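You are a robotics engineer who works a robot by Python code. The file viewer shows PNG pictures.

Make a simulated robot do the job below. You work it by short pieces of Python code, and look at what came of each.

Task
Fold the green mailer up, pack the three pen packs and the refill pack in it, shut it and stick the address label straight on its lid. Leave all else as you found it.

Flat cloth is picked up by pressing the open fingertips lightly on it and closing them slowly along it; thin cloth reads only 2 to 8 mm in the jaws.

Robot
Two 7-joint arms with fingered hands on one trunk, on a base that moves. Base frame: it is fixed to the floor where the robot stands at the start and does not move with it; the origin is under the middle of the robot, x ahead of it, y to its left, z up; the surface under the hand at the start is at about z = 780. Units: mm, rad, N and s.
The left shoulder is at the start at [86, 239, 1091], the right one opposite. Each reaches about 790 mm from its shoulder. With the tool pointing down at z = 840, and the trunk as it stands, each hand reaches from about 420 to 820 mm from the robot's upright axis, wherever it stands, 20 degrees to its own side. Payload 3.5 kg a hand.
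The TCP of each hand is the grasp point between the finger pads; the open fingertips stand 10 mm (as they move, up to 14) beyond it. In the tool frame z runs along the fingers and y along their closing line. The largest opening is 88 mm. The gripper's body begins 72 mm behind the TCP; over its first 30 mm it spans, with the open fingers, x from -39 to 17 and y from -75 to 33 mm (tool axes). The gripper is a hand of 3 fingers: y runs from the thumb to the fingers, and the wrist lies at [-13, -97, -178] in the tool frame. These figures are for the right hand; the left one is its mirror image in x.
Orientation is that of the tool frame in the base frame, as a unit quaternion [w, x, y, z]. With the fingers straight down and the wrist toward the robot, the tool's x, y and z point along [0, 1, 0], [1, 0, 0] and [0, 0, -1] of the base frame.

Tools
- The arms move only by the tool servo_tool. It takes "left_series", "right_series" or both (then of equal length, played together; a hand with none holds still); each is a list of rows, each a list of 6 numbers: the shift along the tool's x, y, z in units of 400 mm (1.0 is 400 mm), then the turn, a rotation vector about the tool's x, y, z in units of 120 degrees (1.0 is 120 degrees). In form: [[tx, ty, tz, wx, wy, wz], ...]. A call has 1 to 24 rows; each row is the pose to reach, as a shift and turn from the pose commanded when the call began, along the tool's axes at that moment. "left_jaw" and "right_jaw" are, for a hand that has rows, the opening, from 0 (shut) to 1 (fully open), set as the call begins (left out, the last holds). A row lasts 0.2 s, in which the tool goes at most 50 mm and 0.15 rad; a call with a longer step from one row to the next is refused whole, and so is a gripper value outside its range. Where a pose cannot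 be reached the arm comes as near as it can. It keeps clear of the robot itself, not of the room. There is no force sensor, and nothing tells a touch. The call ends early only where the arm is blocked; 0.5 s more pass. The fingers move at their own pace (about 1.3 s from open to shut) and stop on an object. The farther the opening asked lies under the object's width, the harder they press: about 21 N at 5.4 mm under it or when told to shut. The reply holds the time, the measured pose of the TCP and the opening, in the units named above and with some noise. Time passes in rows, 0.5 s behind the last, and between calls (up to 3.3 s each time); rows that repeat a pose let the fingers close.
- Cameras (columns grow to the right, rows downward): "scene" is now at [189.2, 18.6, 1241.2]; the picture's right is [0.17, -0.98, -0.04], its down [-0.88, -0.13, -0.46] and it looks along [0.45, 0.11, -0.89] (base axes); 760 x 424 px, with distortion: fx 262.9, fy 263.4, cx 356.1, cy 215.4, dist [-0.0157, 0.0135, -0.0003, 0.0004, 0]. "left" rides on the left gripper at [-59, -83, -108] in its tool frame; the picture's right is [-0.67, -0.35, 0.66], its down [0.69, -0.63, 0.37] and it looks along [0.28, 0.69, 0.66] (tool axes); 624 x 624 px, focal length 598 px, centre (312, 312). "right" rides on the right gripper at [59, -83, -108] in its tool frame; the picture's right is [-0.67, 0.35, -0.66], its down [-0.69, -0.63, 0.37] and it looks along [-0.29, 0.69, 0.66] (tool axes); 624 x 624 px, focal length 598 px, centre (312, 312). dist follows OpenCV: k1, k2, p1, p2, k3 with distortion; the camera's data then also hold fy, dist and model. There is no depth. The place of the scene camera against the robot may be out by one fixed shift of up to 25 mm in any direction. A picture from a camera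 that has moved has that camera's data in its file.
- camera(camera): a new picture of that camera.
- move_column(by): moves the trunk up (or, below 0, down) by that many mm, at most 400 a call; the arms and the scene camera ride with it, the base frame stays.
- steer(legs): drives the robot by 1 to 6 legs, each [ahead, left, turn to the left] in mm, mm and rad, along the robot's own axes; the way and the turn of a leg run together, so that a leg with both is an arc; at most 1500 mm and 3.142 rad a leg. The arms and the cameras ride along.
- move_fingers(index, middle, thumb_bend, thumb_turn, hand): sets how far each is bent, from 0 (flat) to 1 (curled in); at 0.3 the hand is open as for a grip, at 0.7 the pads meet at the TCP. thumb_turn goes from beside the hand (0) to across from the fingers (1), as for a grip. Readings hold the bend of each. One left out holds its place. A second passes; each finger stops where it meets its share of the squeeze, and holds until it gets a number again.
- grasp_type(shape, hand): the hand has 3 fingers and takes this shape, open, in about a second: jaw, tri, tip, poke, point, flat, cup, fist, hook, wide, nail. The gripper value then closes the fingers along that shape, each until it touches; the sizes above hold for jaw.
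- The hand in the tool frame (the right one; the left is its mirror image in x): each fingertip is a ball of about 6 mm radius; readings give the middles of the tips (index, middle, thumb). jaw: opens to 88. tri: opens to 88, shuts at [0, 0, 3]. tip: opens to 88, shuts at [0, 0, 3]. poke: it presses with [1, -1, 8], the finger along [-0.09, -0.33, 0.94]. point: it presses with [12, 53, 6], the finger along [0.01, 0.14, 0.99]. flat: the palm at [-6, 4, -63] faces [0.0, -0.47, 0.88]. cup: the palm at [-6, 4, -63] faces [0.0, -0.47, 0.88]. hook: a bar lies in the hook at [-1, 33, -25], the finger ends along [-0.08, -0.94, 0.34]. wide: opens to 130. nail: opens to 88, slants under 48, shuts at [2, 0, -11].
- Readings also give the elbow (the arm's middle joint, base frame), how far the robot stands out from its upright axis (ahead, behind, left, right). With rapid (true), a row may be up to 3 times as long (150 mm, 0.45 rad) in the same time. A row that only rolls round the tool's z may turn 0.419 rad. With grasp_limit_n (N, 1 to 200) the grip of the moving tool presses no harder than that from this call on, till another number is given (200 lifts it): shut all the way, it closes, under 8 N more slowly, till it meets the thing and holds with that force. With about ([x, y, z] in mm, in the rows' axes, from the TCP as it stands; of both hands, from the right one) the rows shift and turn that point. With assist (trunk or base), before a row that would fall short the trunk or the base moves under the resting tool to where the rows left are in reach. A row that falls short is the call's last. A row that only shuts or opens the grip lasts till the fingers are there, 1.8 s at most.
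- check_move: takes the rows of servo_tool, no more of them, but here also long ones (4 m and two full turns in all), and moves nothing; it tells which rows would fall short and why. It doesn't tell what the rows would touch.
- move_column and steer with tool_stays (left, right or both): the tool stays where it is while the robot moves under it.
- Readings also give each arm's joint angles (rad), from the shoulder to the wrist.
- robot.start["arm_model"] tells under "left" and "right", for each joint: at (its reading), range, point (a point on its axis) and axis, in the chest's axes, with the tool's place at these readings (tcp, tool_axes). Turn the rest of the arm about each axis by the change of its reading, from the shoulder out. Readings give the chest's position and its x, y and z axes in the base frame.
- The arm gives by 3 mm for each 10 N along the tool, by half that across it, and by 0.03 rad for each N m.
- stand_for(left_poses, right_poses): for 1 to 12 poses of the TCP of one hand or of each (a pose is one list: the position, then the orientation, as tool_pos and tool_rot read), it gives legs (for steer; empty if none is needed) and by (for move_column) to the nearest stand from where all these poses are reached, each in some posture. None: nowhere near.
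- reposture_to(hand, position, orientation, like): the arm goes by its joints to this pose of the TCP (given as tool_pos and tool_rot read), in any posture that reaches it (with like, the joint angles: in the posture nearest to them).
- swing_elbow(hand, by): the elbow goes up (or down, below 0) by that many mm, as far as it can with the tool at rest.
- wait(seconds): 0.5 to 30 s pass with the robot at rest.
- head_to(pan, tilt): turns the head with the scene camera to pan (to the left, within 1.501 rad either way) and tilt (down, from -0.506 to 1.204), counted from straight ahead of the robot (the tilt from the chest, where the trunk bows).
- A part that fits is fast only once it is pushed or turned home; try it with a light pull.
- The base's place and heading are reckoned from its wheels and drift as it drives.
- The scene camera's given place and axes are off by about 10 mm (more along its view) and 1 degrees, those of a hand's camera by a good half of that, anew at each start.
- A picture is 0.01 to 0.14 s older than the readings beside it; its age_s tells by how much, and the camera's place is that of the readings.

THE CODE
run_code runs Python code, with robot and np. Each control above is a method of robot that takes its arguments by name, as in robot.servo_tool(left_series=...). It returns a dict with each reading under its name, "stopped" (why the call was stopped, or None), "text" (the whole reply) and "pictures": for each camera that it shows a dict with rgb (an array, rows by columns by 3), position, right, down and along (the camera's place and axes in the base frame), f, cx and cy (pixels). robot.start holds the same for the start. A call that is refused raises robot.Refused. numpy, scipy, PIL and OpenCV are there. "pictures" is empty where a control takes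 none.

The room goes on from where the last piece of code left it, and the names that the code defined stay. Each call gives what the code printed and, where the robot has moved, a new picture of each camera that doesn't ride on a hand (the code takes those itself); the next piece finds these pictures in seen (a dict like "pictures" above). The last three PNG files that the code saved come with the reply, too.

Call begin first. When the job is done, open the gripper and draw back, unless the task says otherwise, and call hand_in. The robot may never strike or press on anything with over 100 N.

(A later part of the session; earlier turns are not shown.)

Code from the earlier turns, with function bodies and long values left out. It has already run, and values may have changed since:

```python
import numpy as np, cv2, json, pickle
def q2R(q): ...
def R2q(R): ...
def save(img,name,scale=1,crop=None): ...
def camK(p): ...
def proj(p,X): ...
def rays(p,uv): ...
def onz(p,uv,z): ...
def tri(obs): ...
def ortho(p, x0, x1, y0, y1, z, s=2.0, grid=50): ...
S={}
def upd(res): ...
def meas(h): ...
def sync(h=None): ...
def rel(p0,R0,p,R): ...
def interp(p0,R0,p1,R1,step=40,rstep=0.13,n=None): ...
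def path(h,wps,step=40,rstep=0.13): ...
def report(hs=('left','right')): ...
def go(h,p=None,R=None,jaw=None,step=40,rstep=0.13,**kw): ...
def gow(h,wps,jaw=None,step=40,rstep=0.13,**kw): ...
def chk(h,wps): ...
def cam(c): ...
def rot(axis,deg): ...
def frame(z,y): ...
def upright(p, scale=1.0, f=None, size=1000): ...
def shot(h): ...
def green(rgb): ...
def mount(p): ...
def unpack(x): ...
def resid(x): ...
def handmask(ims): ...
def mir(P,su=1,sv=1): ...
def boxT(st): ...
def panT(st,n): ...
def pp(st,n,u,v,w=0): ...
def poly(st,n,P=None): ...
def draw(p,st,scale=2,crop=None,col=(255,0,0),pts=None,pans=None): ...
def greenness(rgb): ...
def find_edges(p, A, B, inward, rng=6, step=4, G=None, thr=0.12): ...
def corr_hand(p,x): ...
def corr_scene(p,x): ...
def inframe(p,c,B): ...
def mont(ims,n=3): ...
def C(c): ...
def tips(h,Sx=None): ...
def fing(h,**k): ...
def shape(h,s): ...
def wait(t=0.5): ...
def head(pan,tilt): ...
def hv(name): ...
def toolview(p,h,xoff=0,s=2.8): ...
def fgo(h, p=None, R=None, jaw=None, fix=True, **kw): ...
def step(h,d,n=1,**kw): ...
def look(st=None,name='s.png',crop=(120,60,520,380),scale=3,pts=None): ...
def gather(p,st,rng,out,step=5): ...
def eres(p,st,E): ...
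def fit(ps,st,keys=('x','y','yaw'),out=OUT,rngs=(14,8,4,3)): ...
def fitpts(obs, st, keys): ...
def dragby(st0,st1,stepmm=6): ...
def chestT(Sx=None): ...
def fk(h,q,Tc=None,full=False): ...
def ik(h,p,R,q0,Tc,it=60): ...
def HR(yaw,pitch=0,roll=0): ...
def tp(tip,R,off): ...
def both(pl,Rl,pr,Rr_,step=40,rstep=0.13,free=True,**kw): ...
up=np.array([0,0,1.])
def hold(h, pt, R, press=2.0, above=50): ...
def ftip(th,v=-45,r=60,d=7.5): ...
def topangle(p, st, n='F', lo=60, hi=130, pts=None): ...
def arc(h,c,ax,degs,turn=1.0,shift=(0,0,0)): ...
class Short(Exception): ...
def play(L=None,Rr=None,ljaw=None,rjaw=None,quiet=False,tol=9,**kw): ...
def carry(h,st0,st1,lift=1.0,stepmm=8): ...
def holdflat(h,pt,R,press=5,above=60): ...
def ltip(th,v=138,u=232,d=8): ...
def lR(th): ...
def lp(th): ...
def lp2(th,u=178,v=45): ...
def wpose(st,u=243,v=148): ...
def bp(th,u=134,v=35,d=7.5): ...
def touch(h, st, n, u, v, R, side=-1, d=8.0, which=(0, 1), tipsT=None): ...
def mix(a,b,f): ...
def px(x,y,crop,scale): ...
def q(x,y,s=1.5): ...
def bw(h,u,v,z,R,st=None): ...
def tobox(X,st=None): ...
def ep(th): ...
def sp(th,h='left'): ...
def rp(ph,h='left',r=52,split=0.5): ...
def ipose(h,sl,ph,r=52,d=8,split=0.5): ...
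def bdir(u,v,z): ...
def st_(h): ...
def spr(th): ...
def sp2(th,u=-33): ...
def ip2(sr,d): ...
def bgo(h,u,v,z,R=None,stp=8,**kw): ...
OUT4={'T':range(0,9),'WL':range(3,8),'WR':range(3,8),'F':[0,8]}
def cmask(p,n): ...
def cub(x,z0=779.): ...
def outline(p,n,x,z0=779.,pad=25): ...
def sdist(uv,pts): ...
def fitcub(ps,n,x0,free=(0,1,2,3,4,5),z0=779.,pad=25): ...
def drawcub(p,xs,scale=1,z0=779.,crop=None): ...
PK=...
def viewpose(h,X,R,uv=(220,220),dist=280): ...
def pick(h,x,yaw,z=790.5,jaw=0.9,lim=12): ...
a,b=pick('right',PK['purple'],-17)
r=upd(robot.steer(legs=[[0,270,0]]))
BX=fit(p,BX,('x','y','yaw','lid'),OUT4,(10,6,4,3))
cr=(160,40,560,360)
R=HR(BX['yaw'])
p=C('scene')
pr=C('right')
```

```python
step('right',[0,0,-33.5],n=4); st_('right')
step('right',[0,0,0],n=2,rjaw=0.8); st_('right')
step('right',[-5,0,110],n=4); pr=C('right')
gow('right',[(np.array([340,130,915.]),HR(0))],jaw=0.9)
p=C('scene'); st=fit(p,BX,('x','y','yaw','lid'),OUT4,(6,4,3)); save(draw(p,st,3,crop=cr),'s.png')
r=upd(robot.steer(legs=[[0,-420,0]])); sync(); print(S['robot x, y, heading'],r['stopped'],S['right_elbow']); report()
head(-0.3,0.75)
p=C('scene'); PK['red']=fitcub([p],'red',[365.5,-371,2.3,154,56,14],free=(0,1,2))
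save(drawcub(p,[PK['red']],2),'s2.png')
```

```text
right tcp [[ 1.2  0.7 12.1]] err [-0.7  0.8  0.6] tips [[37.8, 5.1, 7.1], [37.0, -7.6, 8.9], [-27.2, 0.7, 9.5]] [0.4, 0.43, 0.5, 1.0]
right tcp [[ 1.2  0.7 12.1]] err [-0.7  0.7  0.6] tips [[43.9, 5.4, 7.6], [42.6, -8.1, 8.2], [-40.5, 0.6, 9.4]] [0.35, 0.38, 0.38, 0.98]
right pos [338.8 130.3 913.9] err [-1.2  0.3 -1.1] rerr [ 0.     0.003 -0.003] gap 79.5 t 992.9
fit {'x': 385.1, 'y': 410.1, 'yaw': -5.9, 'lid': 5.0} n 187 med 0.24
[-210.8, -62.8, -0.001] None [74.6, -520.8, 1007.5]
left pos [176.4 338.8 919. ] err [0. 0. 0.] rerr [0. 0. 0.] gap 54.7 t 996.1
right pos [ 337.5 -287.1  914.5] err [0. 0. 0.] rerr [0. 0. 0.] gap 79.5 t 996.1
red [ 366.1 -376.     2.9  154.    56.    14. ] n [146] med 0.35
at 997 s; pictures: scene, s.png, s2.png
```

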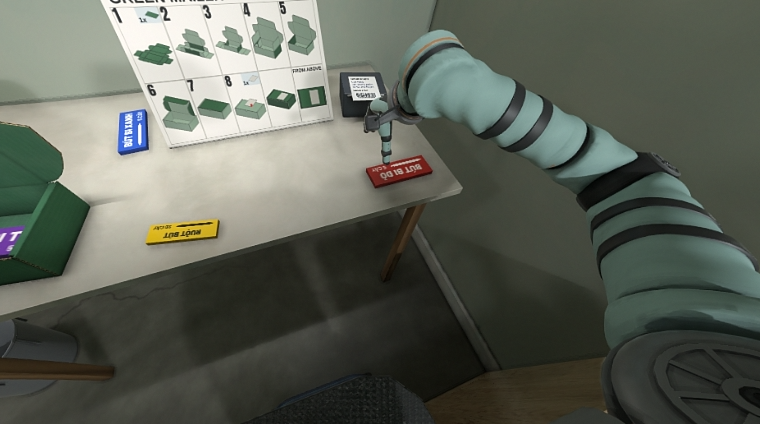

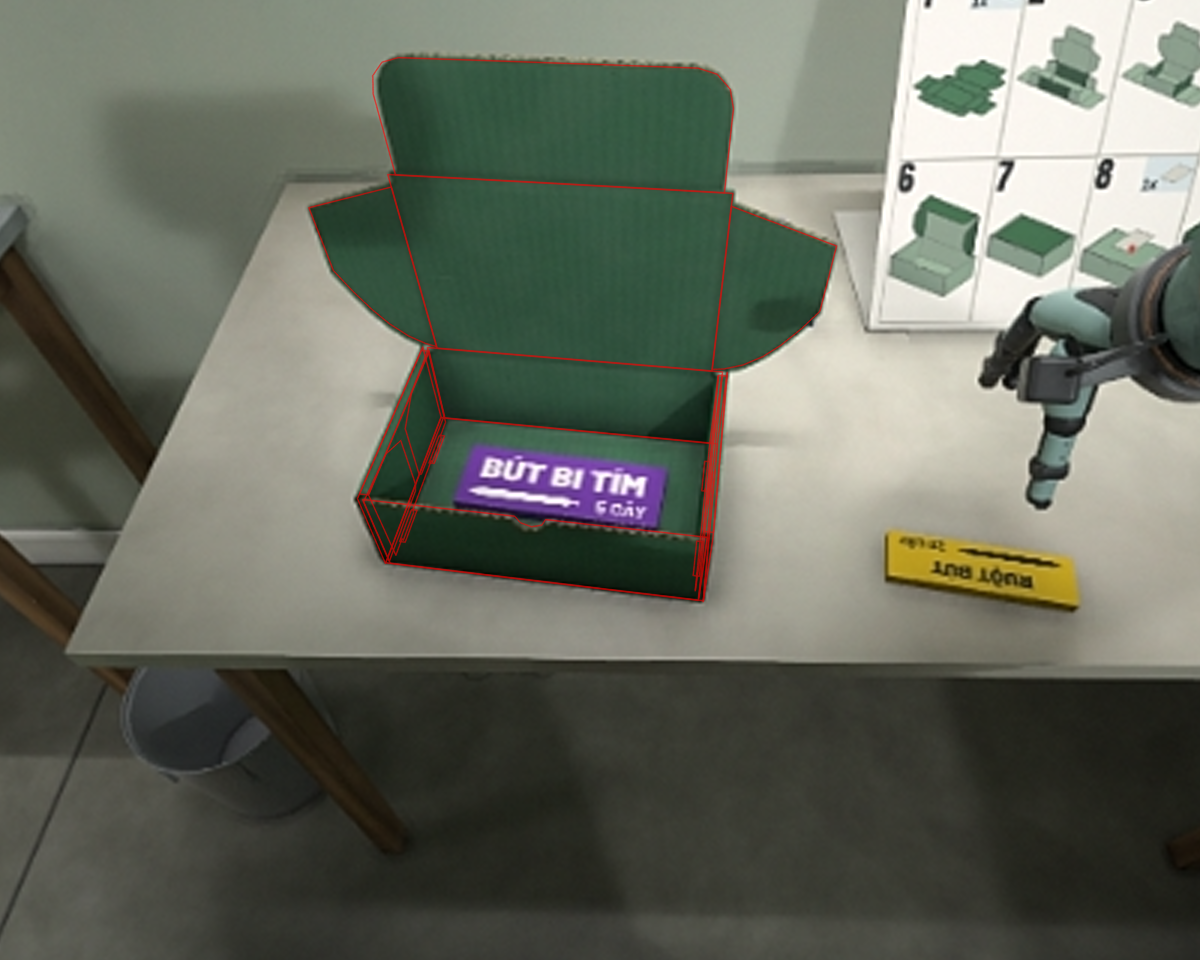

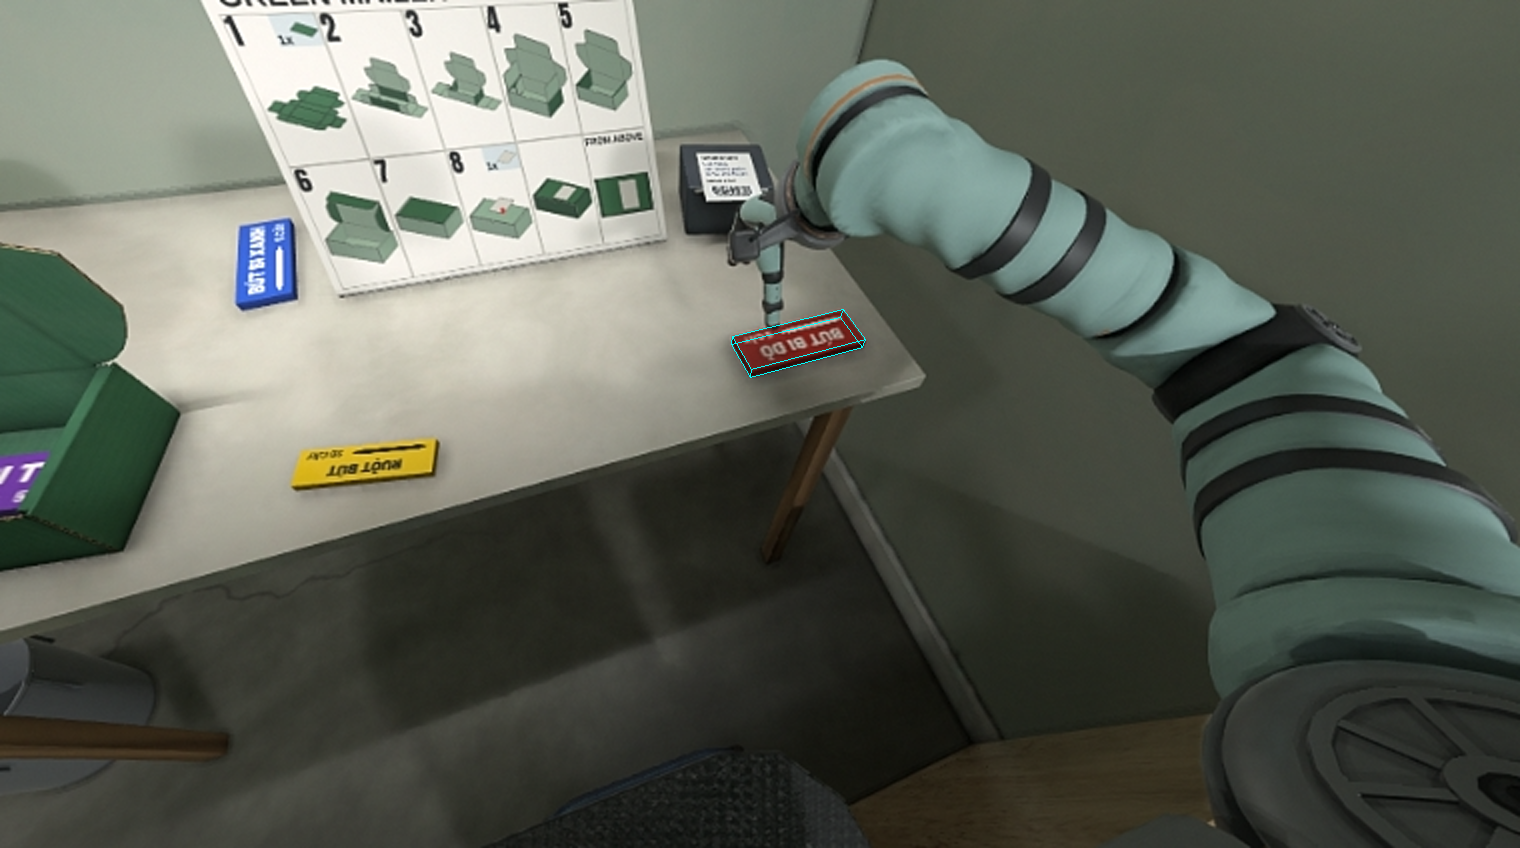

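```python
print(onz(p,[(975/2,743/2),(852/2,805/2)],0)); print(S['stands out'])
head(-1.3,0.7); p2=C('scene'); save(p2['rgb'],'s2.png',1.6); head(-0.3,0.75)
X=np.array([*PK['red'][:2],790])
P3,R3=viewpose('right',X,HR(3,0),(190,240),270); print(P3)
fgo('right',P3,R3,fix=False); pb=C('right'); print(S['right_elbow'])
x=fitcub([pb],'red',PK['red'],free=(0,1,2),pad=30); save(drawcub(pb,[x],1.2),'r.png')
```

```text
[[-153.474 -735.88     0.   ]
 [-164.293 -434.873    0.   ]]
[614.0, 254.0, 587.0, 534.0]
[ 272.96  -417.678  875.303]
right pos [ 273.8 -420.2  877.3] err [ 0.8 -2.5  2. ] rerr [ 0.    -0.003 -0.001] gap 79.5 t 1002.5
[-67.2, -596.2, 1046.6]
red [ 364.7 -376.6    2.7  154.    56.    14. ] n [690] med 0.98
at 1002 s; pictures: scene, s2.png, r.png
```

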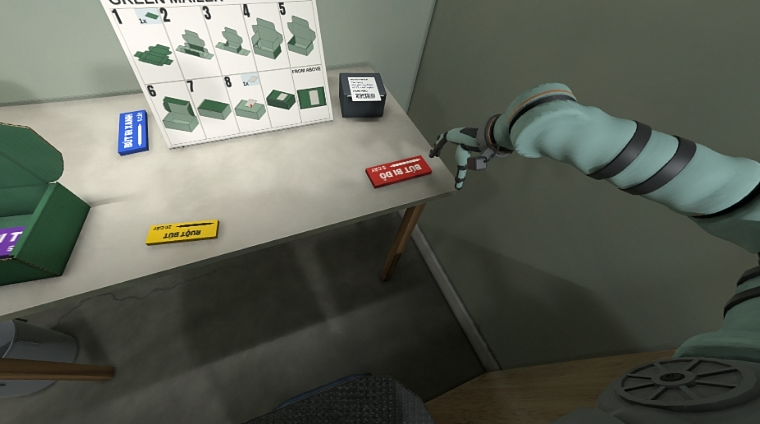

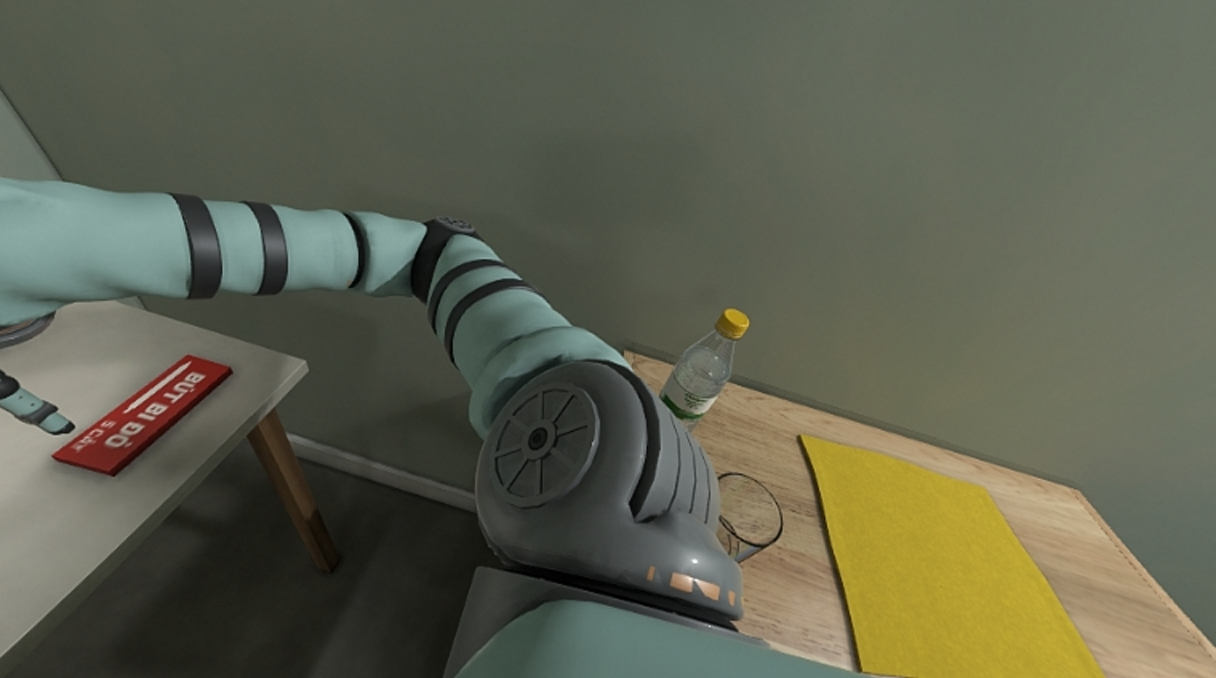

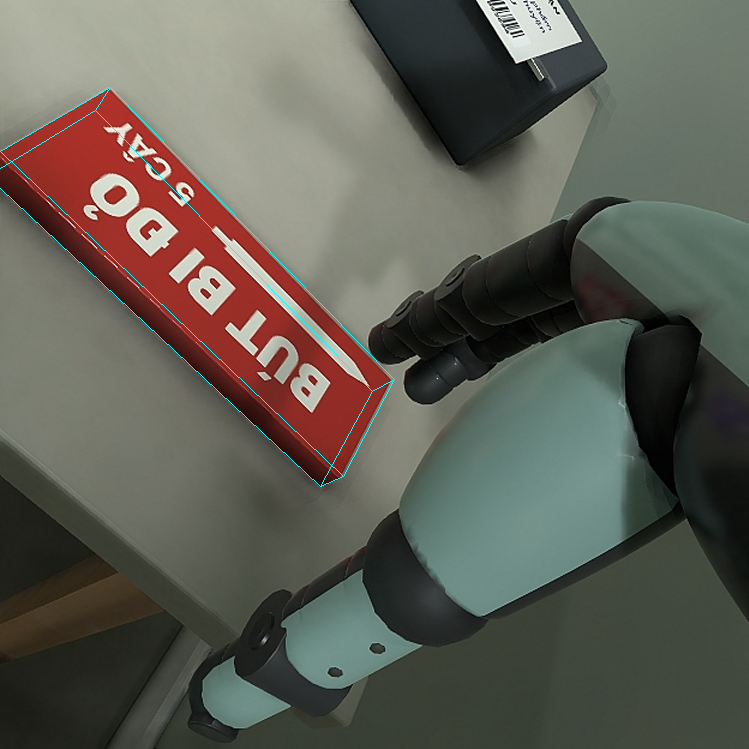

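```python
c,v=rays(p2,[(625/1.6,348/1.6)]); t=(-736-c[1])/v[0,1]; cor=c+v[0]*t; print('cabinet corner',cor)
B0=onz(p2,[(675/1.6,425/1.6)],cor[2])[0]; print('bottle foot',B0)
c,v=rays(p2,[(733/1.6,320/1.6)]); t=(B0[1]-c[1])/v[0,1]; print('cap',c+v[0]*t)
pbottle=p2
PK['red']=x
a,b=pick('right',PK['red'],2.7); print(S['right_elbow'])
go('right',[365,-330,915],HR(-3),step=25,quiet=True); print(S['right_elbow'])
head(-1.3,0.7); p2=C('scene'); save(p2['rgb'],'s2.png',1.6); head(0.1,0.68)
save(mont([drawcub(a,[PK['red']]),b['rgb']],2),'r.png',1.2)
```

```text
cabinet corner [-154.76  -736.     793.718]
bottle foot [-253.159 -603.811  793.718]
cap [-241.922 -603.811  999.998]
right pos [ 364.4 -378.3  857.3] err [-0.3 -1.7 -3.2] rerr [-0.001  0.001  0.001] gap 79.5 t 1004.0
right pos [ 365.  -375.7  811.9] err [ 0.3  0.9 -0.6] rerr [-0.001  0.001  0.001] gap 79.5 t 1005.2
right pos [ 365.6 -376.5  790.2] err [ 0.9  0.1 -0.3] rerr [-0.001  0.001  0.001] gap 79.5 t 1006.2
[[ 411.8 -369.   787.2]
 [ 411.8 -384.1  786.5]
 [ 319.  -378.7  787.4]]
right pos [ 365.4 -377.   789.8] err [ 0.7 -0.4 -0.7] rerr [-0.    -0.     0.001] gap 51.7 t 1008.5
right pos [ 366.1 -375.6  815.1] err [1.4 1.  0.6] rerr [-0.001  0.001  0.001] gap 52.0 t 1009.6
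[21.3, -543.1, 964.8]
[67.2, -528.4, 1009.7]
at 1015 s; pictures: scene, s2.png, r.png
```

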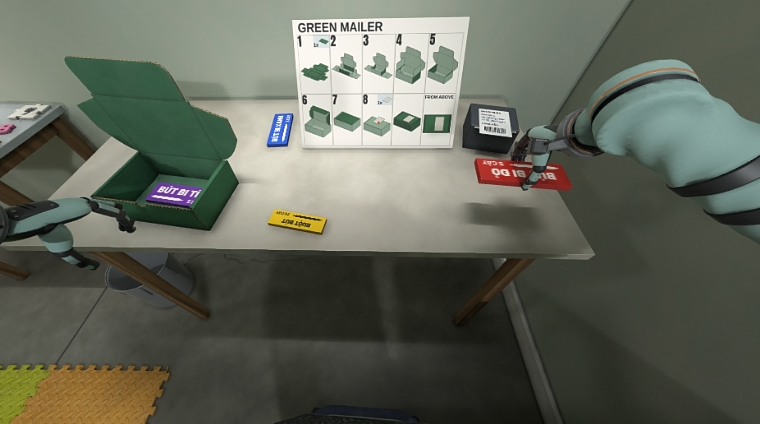

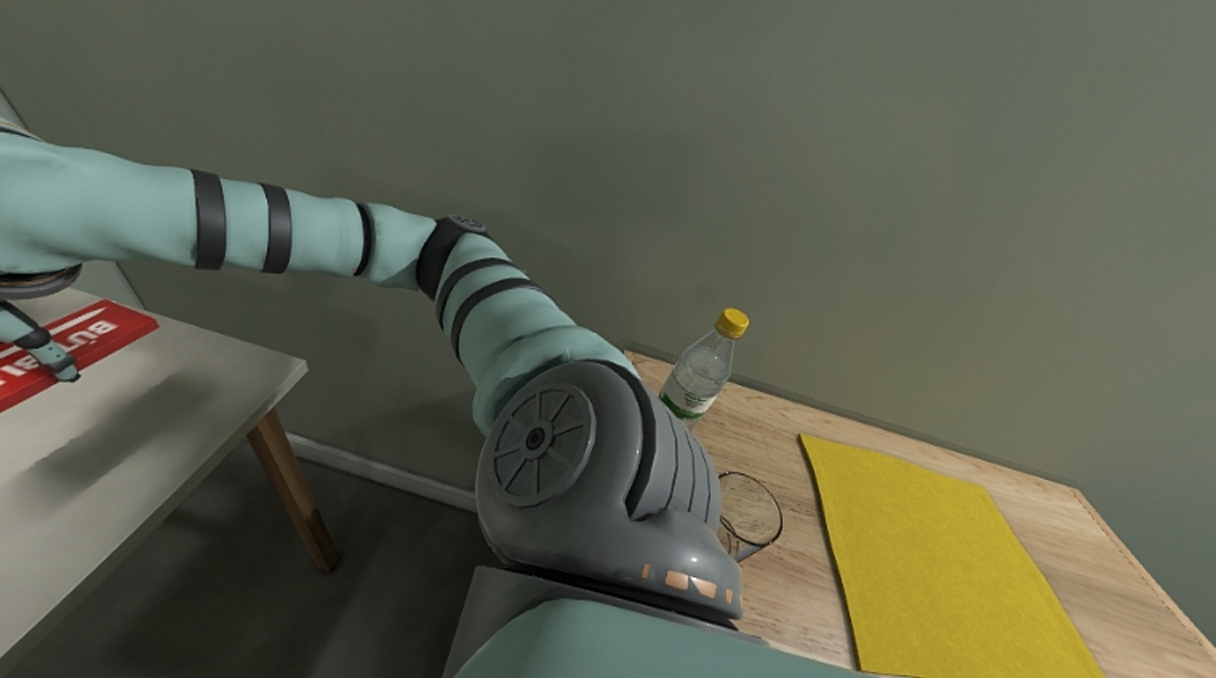

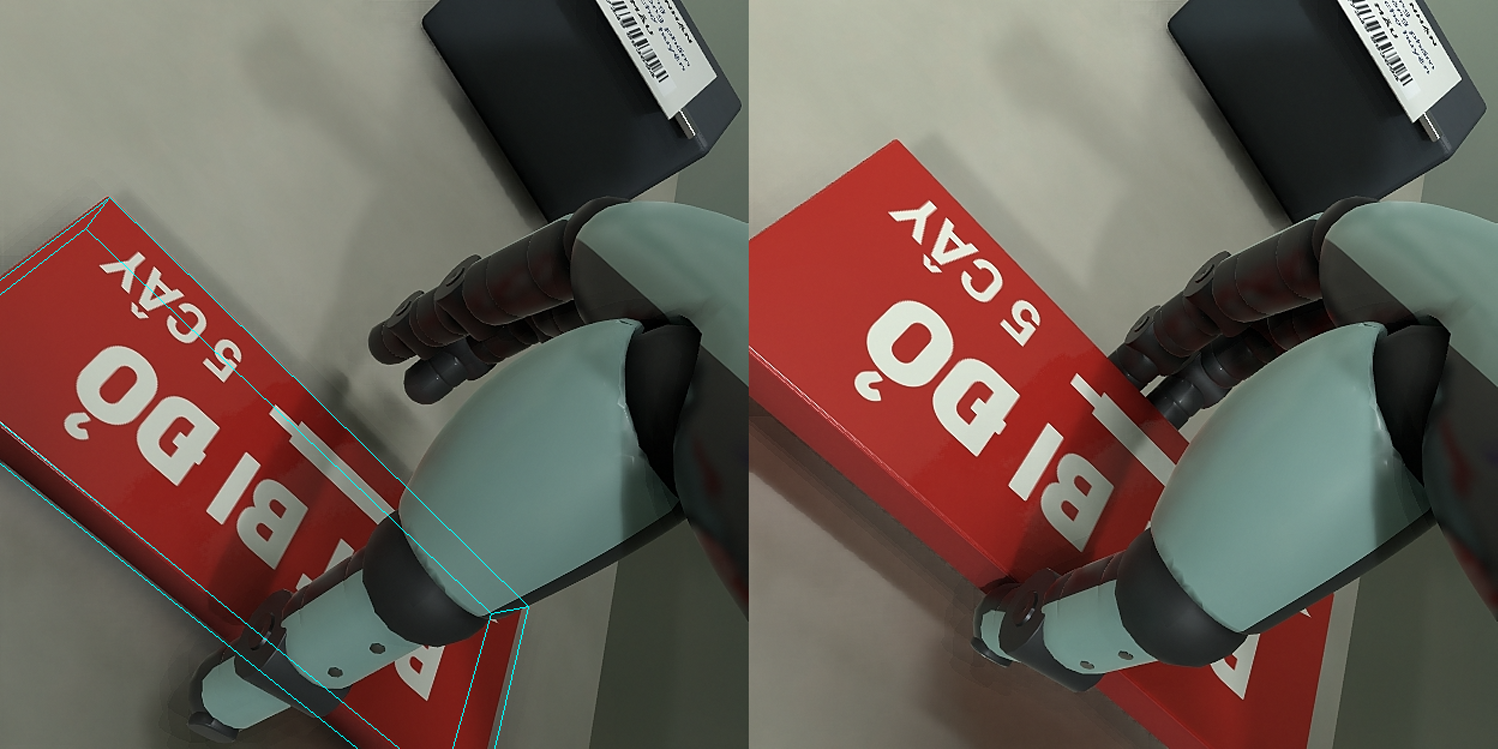

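```python
r=upd(robot.steer(legs=[[0,420,0]])); sync(); print(S['robot x, y, heading'],r['stopped'])
p=C('scene'); BX=fit(p,BX,('x','y','yaw','lid'),OUT4,(10,6,4,3))
xp=fitcub([p],'purple',[BX['x']+5,BX['y'],BX['yaw'],154,56,14],free=(0,1,2),z0=781.7); print(tobox([*xp[:2],790]))
R=HR(BX['yaw'])
gow('right',[(pp(BX,'base',-10,-200,125),R,30),(pp(BX,'base',0,0,115),R,30)])
fgo('right',pp(BX,'base',3,0,55),R,step=20)
p=C('scene'); pr=C('right'); save(draw(p,BX,3,crop=cr),'s.png'); save(draw(pr,BX,1.2),'r.png')
```

```text
[-215.4, 358.0, -0.013] None
fit {'x': 381.3, 'y': 405.0, 'yaw': -5.9, 'lid': 4.9} n 188 med 0.22
purple [390.2 402.6  -5.6 154.   56.   14. ] n [165] med 0.88
[[ 9.109 -1.478  8.3  ]]
right pos [380.7 406.4 894.7] err [-0.6  1.4 -2. ] rerr [ 0.001 -0.001  0.001] gap 50.5 t 1021.2
right pos [383.9 404.  837.1] err [-0.4 -0.7  0.4] rerr [ 0.003 -0.     0.001] gap 51.3 t 1022.7
at 1023 s; pictures: scene, s.png, r.png
```

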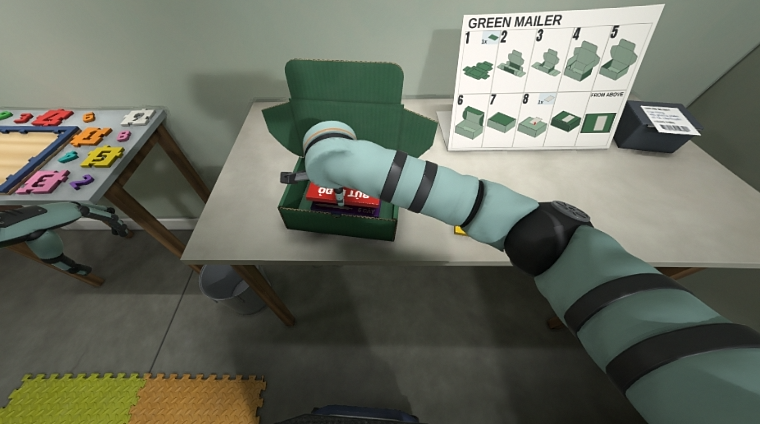

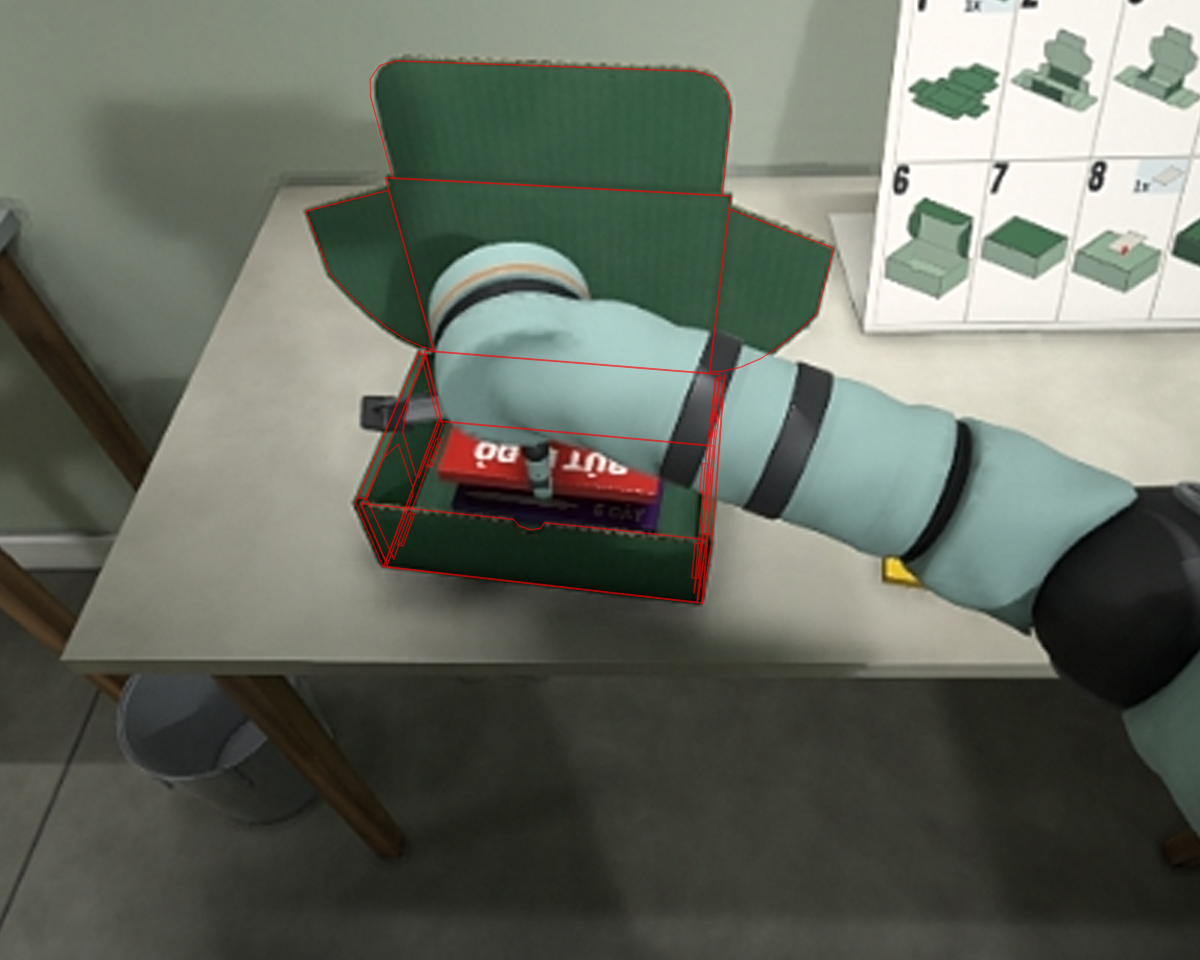

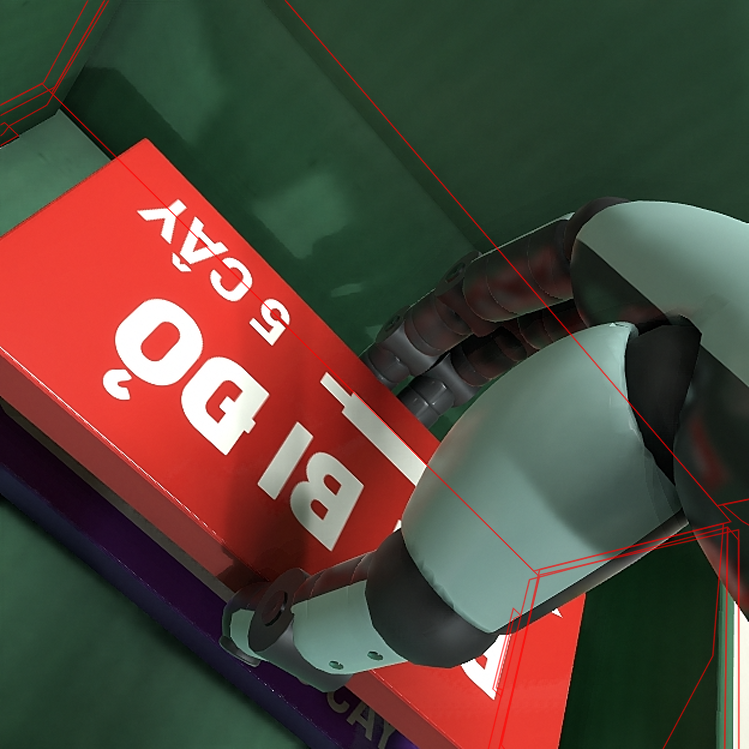

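```python
step('right',bdir(1,0,-29.5),n=4); st_('right')
step('right',[0,0,0],n=2,rjaw=0.8); st_('right')
step('right',[-6,0,100],n=4)
gow('right',[(np.array([340,130,915.]),HR(-5))],jaw=0.75)
X=np.array([*PK['yellow'][:2],785])+[-4,-5,0]
P3,R3=viewpose('right',X,HR(-5,0),(190,240),240); print(P3)
chk('right',[(P3,R3)])
p=C('scene'); save(draw(p,BX,3,crop=cr),'s.png')
```

```text
right tcp [[ 4.2 -0.3 25.2]] err [ 0.1 -0.3 -0.3] tips [[36.0, 5.1, 22.4], [36.5, -9.4, 21.5], [-28.6, 1.3, 22.3]] [0.47, 0.47, 0.47, 0.99]
right tcp [[ 4.1 -0.2 25.7]] err [ 0.  -0.2  0.2] tips [[44.6, 4.3, 23.1], [44.9, -9.1, 23.0], [-37.5, 0.1, 22.0]] [0.38, 0.38, 0.37, 0.98]
right pos [340.5 130.7 916.1] err [0.5 0.7 1.1] rerr [0.    0.003 0.001] gap 68.4 t 1028.6
[248.627  69.969 848.739]
every row is in reach
right fingertips at the last pose, as now bent (base frame): [[288.0, 72.0, 846.0], [287.0, 58.0, 847.0], [210.0, 74.0, 847.0]]
at 1029 s; pictures: scene, s.png
```

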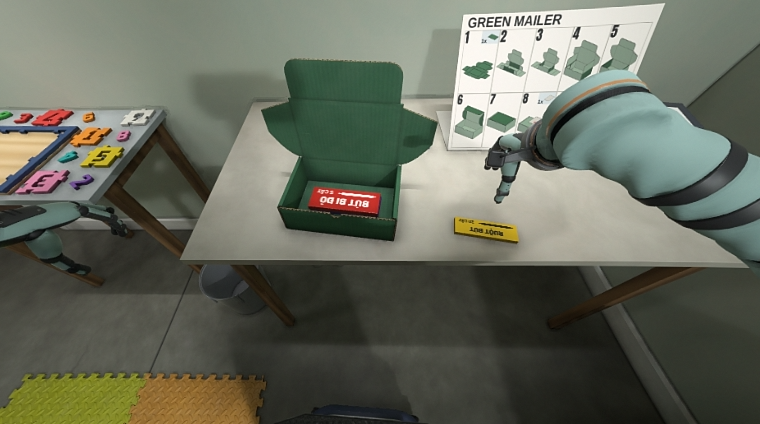

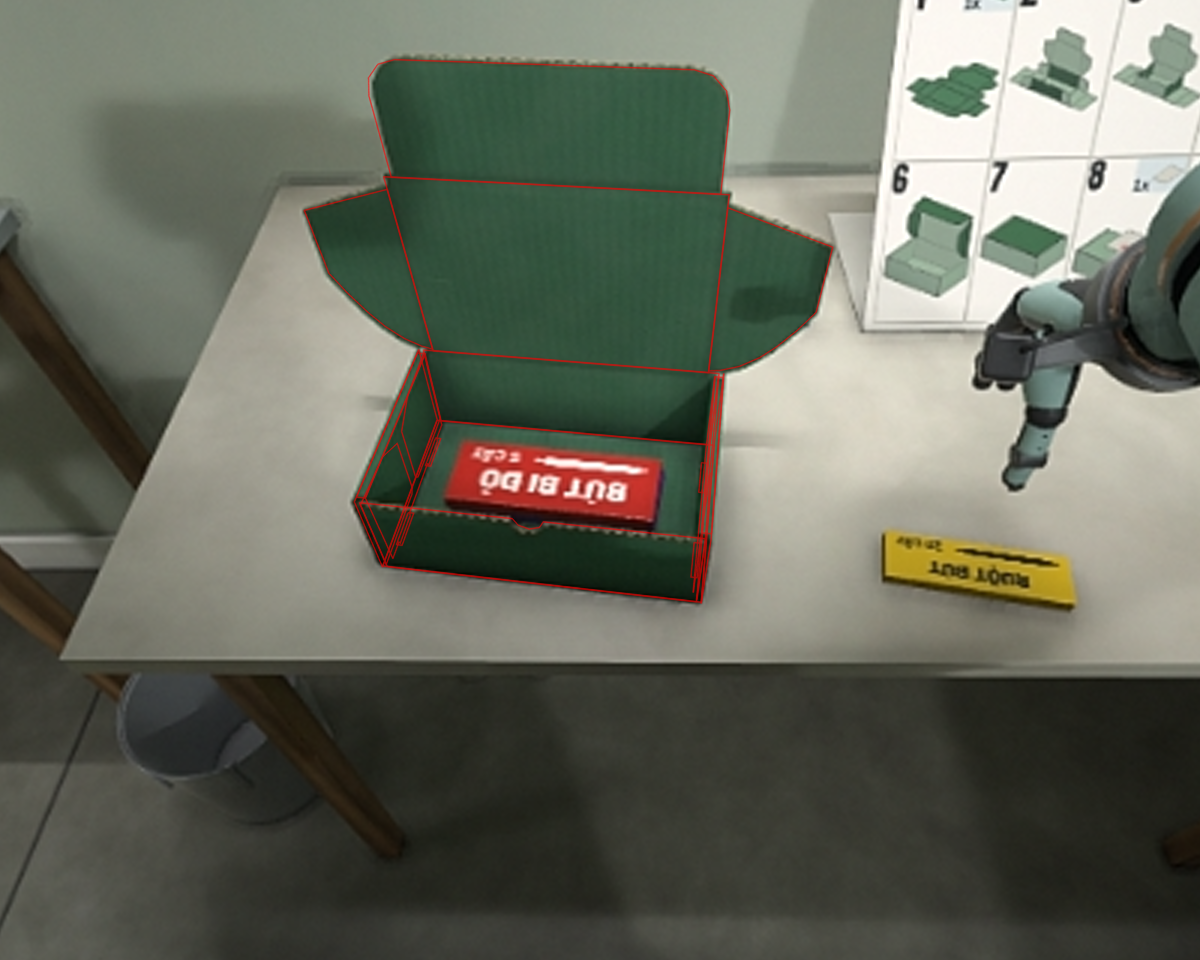

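```python
fgo('right',P3,R3,fix=False); pb=C('right')
x=fitcub([pb,p],'yellow',PK['yellow']+[-4,-5,0,0,0,0],pad=30); x1=fitcub([pb],'yellow',x,pad=30); save(drawcub(pb,[x],1.5),'r.png')
```

```text
right pos [248.9  69.  849. ] err [ 0.3 -1.   0.3] rerr [0.001 0.001 0.001] gap 68.4 t 1030.4
yellow [325.5 105.5  -9.4 124.8  39.4   9.6] n [464, 155] med 0.25
yellow [325.5 105.6  -9.4 124.8  39.3   9.6] n [464] med 0.22
at 1030 s; pictures: scene, r.png
```

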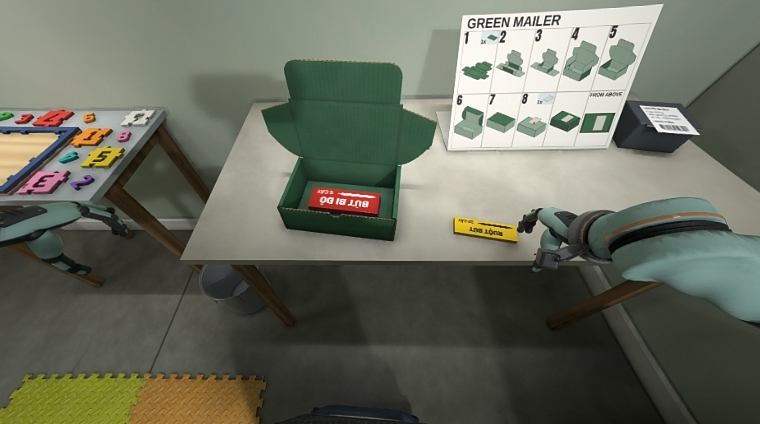

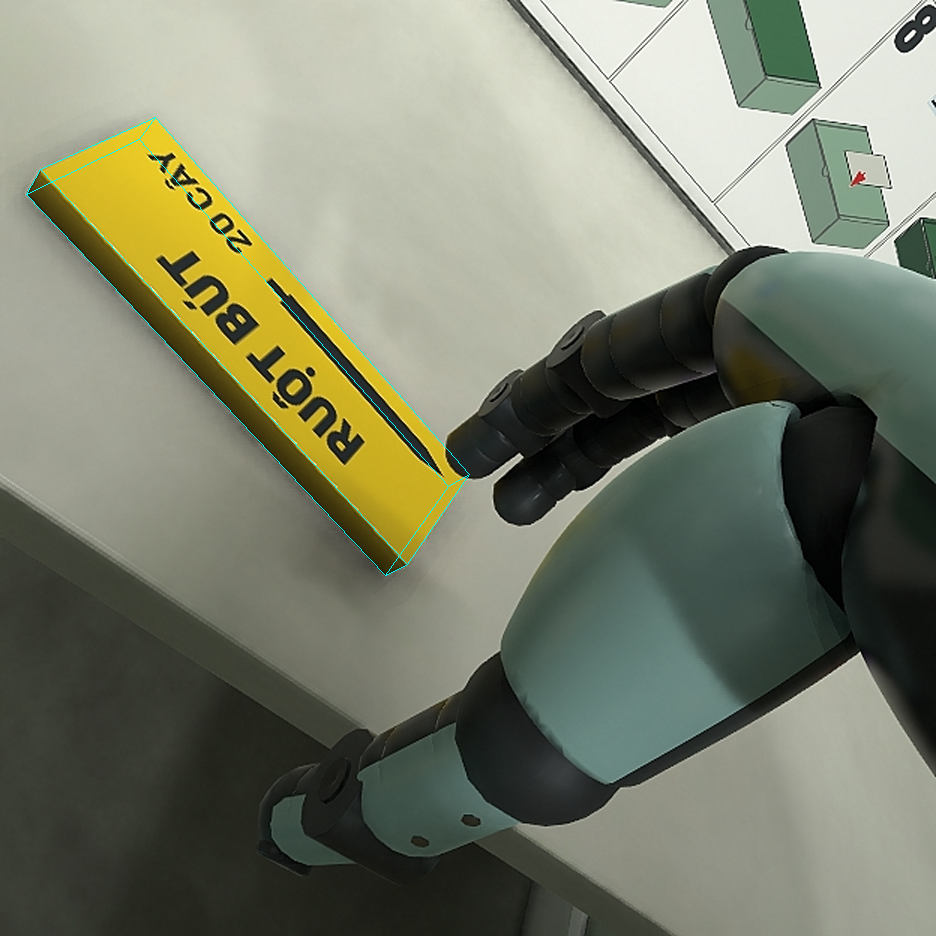

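```python
PK['yellow']=x
a,b=pick('right',x,-9.4,z=789.3,jaw=0.68,lim=9)
save(mont([drawcub(a,[x]),b['rgb']],2),'r.png',1.2)
```

```text
right pos [325.5 106.4 859.1] err [-0.   0.9 -0.2] rerr [-0.006 -0.002 -0.004] gap 59.5 t 1031.4
right pos [326.  104.9 812.3] err [ 0.5 -0.6  1. ] rerr [0.003 0.003 0.001] gap 61.2 t 1032.7
right pos [327.4 105.  789.2] err [ 1.9 -0.5 -0.1] rerr [-0.004  0.002  0.001] gap 61.2 t 1033.8
[[362.6 104.7 786.2]
 [361.3  90.1 786. ]
 [292.  111.  785.3]]
right pos [327.5 105.1 789.5] err [ 2.  -0.4  0.2] rerr [-0.004  0.002  0.001] gap 0.0 t 1037.1
right pos [327.8 104.  814.8] err [ 2.3 -1.5  1.5] rerr [-0.004  0.002  0.001] gap 0.0 t 1038.2
at 1038 s; pictures: scene, r.png
```

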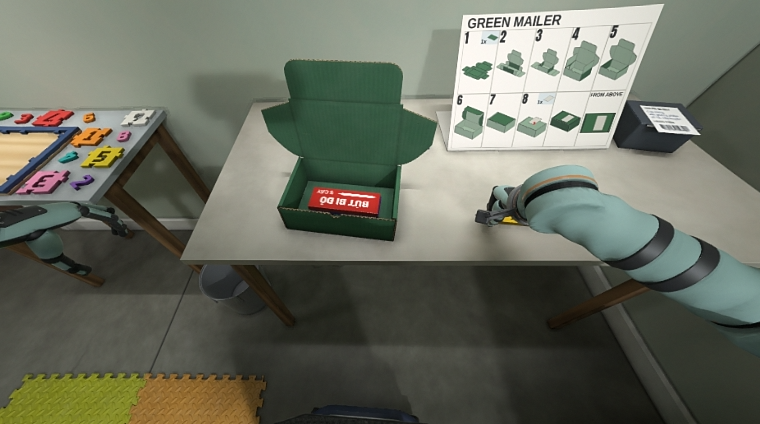

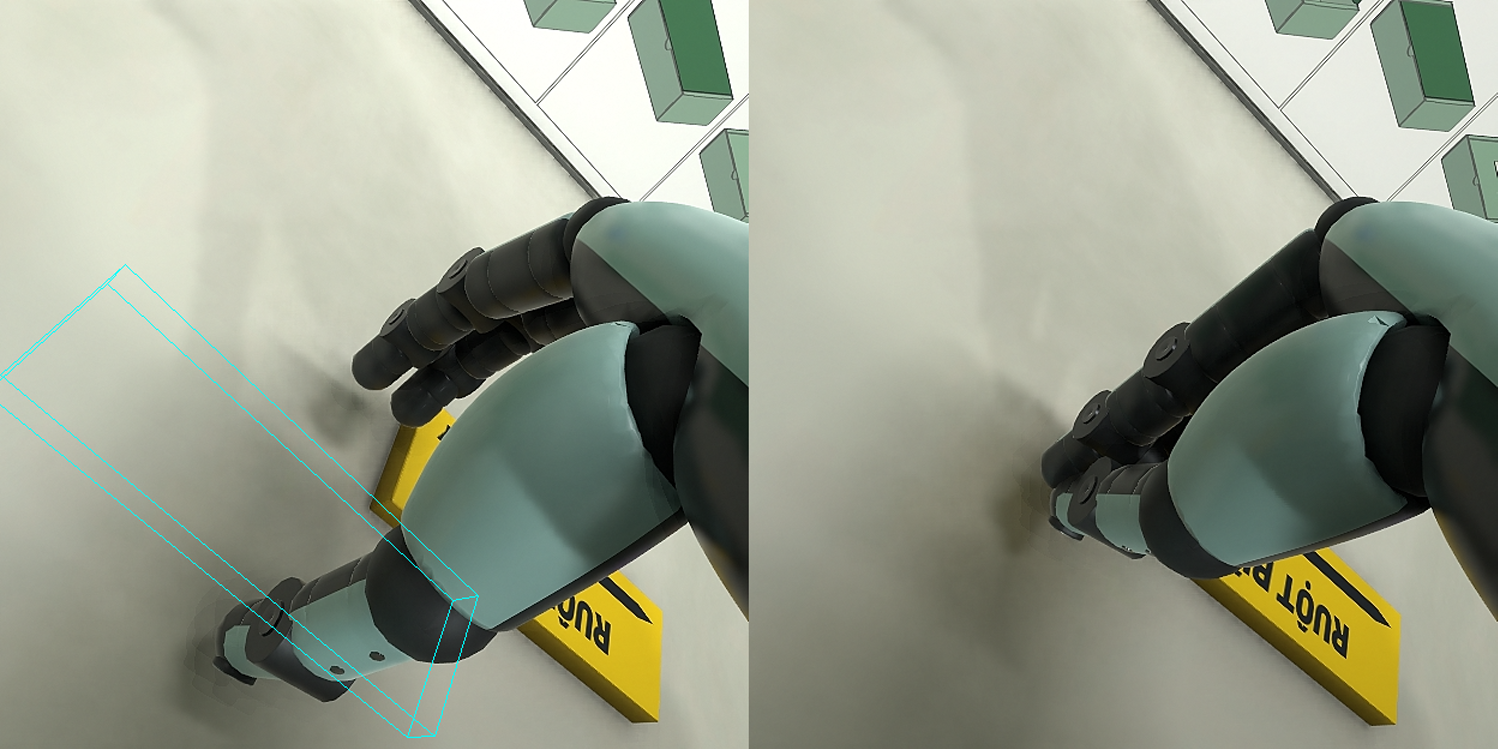

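```python
fgo('right',[300,130,880],HR(-9),jaw=0.68,fix=False)
p=C('scene'); pr=C('right')
save(drawcub(p,[x],3,crop=(380,120,680,320)),'s.png'); save(drawcub(pr,[x],1.2),'r.png')
```

```text
right pos [298.9 130.2 883.2] err [-1.1  0.2  3.2] rerr [-0.002 -0.004 -0.006] gap 59.0 t 1039.7
at 1040 s; pictures: scene, s.png, r.png
```

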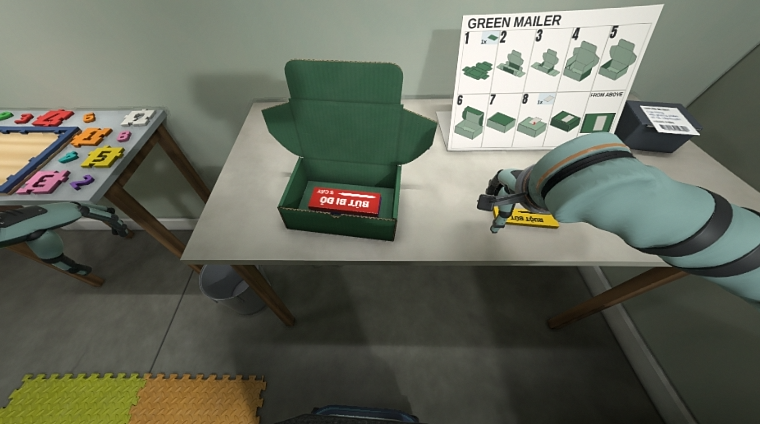

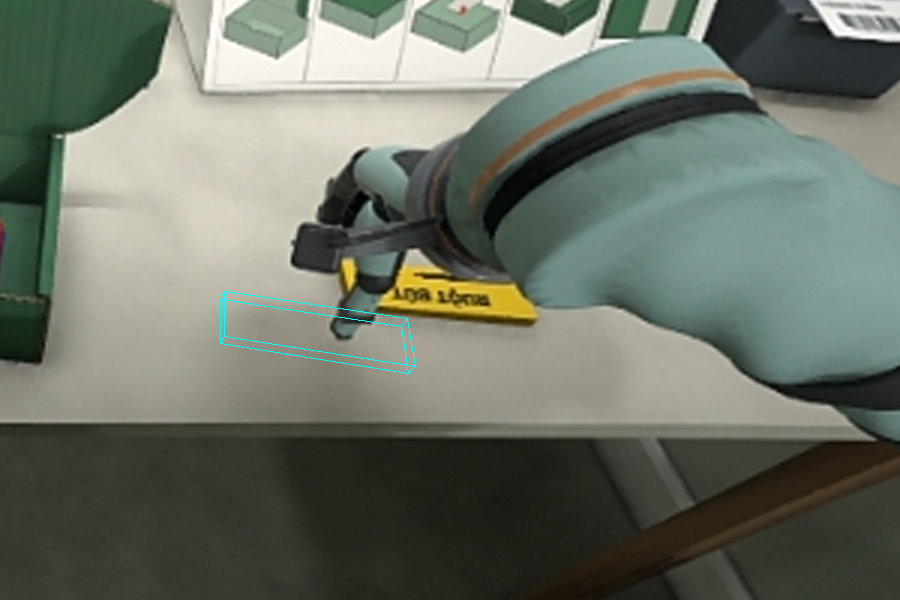

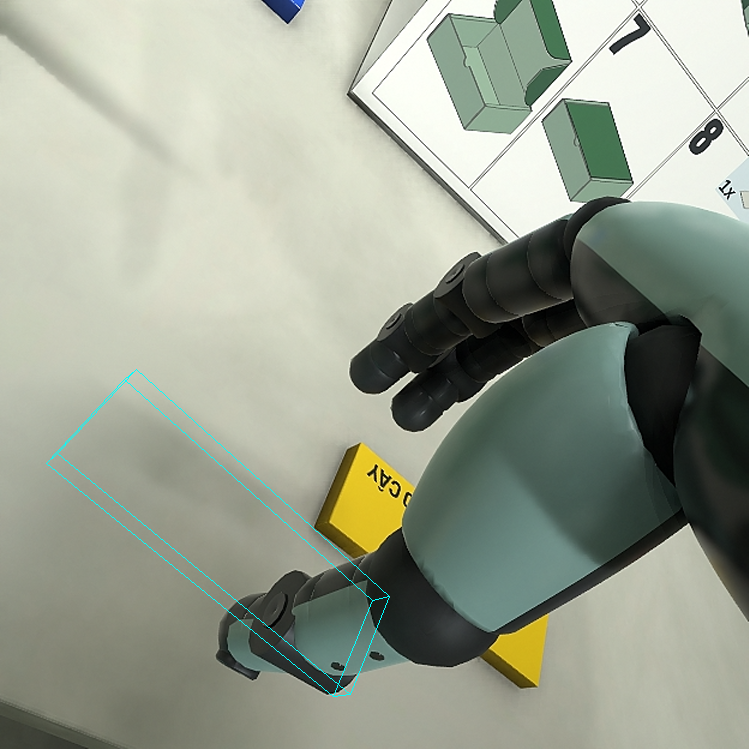

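```python
c0=onz(p,[px(440,293,(380,120),3)],788)[0]; print(c0)
P3,R3=viewpose('right',[c0[0],c0[1],785],HR(-5,0),(190,240),240)
fgo('right',P3,R3,fix=False); pb=C('right')
x=fitcub([pb],'yellow',[c0[0],c0[1],-4,124.8,39.4,9.6],free=(0,1,2),pad=50); x=fitcub([pb],'yellow',x,free=(0,1,2))
R=HR(x[2]); c=np.array([x[0],x[1],789.3])
fgo('right',c+up*60,R,jaw=0.68,fix=False); fgo('right',c+up*22,R); pc=C('right')
x2=fitcub([pc],'yellow',x,free=(0,1,2))
save(mont([drawcub(pb,[x]),drawcub(pc,[x])],2),'r.png',1.2)
```

```text
[358.088  10.255 788.   ]
right pos [280.4 -22.2 845.4] err [ 1.   1.3 -3.4] rerr [0.001 0.001 0.007] gap 60.6 t 1041.2
yellow [360.   11.8  -5.  124.8  39.4   9.6] n [428] med 0.20
yellow [360.   11.8  -5.  124.8  39.4   9.6] n [428] med 0.20
right pos [360.   12.5 849. ] err [-0.   0.7 -0.3] rerr [ 0.004 -0.002 -0.001] gap 60.6 t 1042.4
right pos [359.4  11.4 812.3] err [-0.6 -0.4  1. ] rerr [ 0.001  0.001 -0.001] gap 60.6 t 1043.6
yellow [360.8  13.4  -5.  124.8  39.4   9.6] n [398] med 0.23
at 1044 s; pictures: scene, r.png
```

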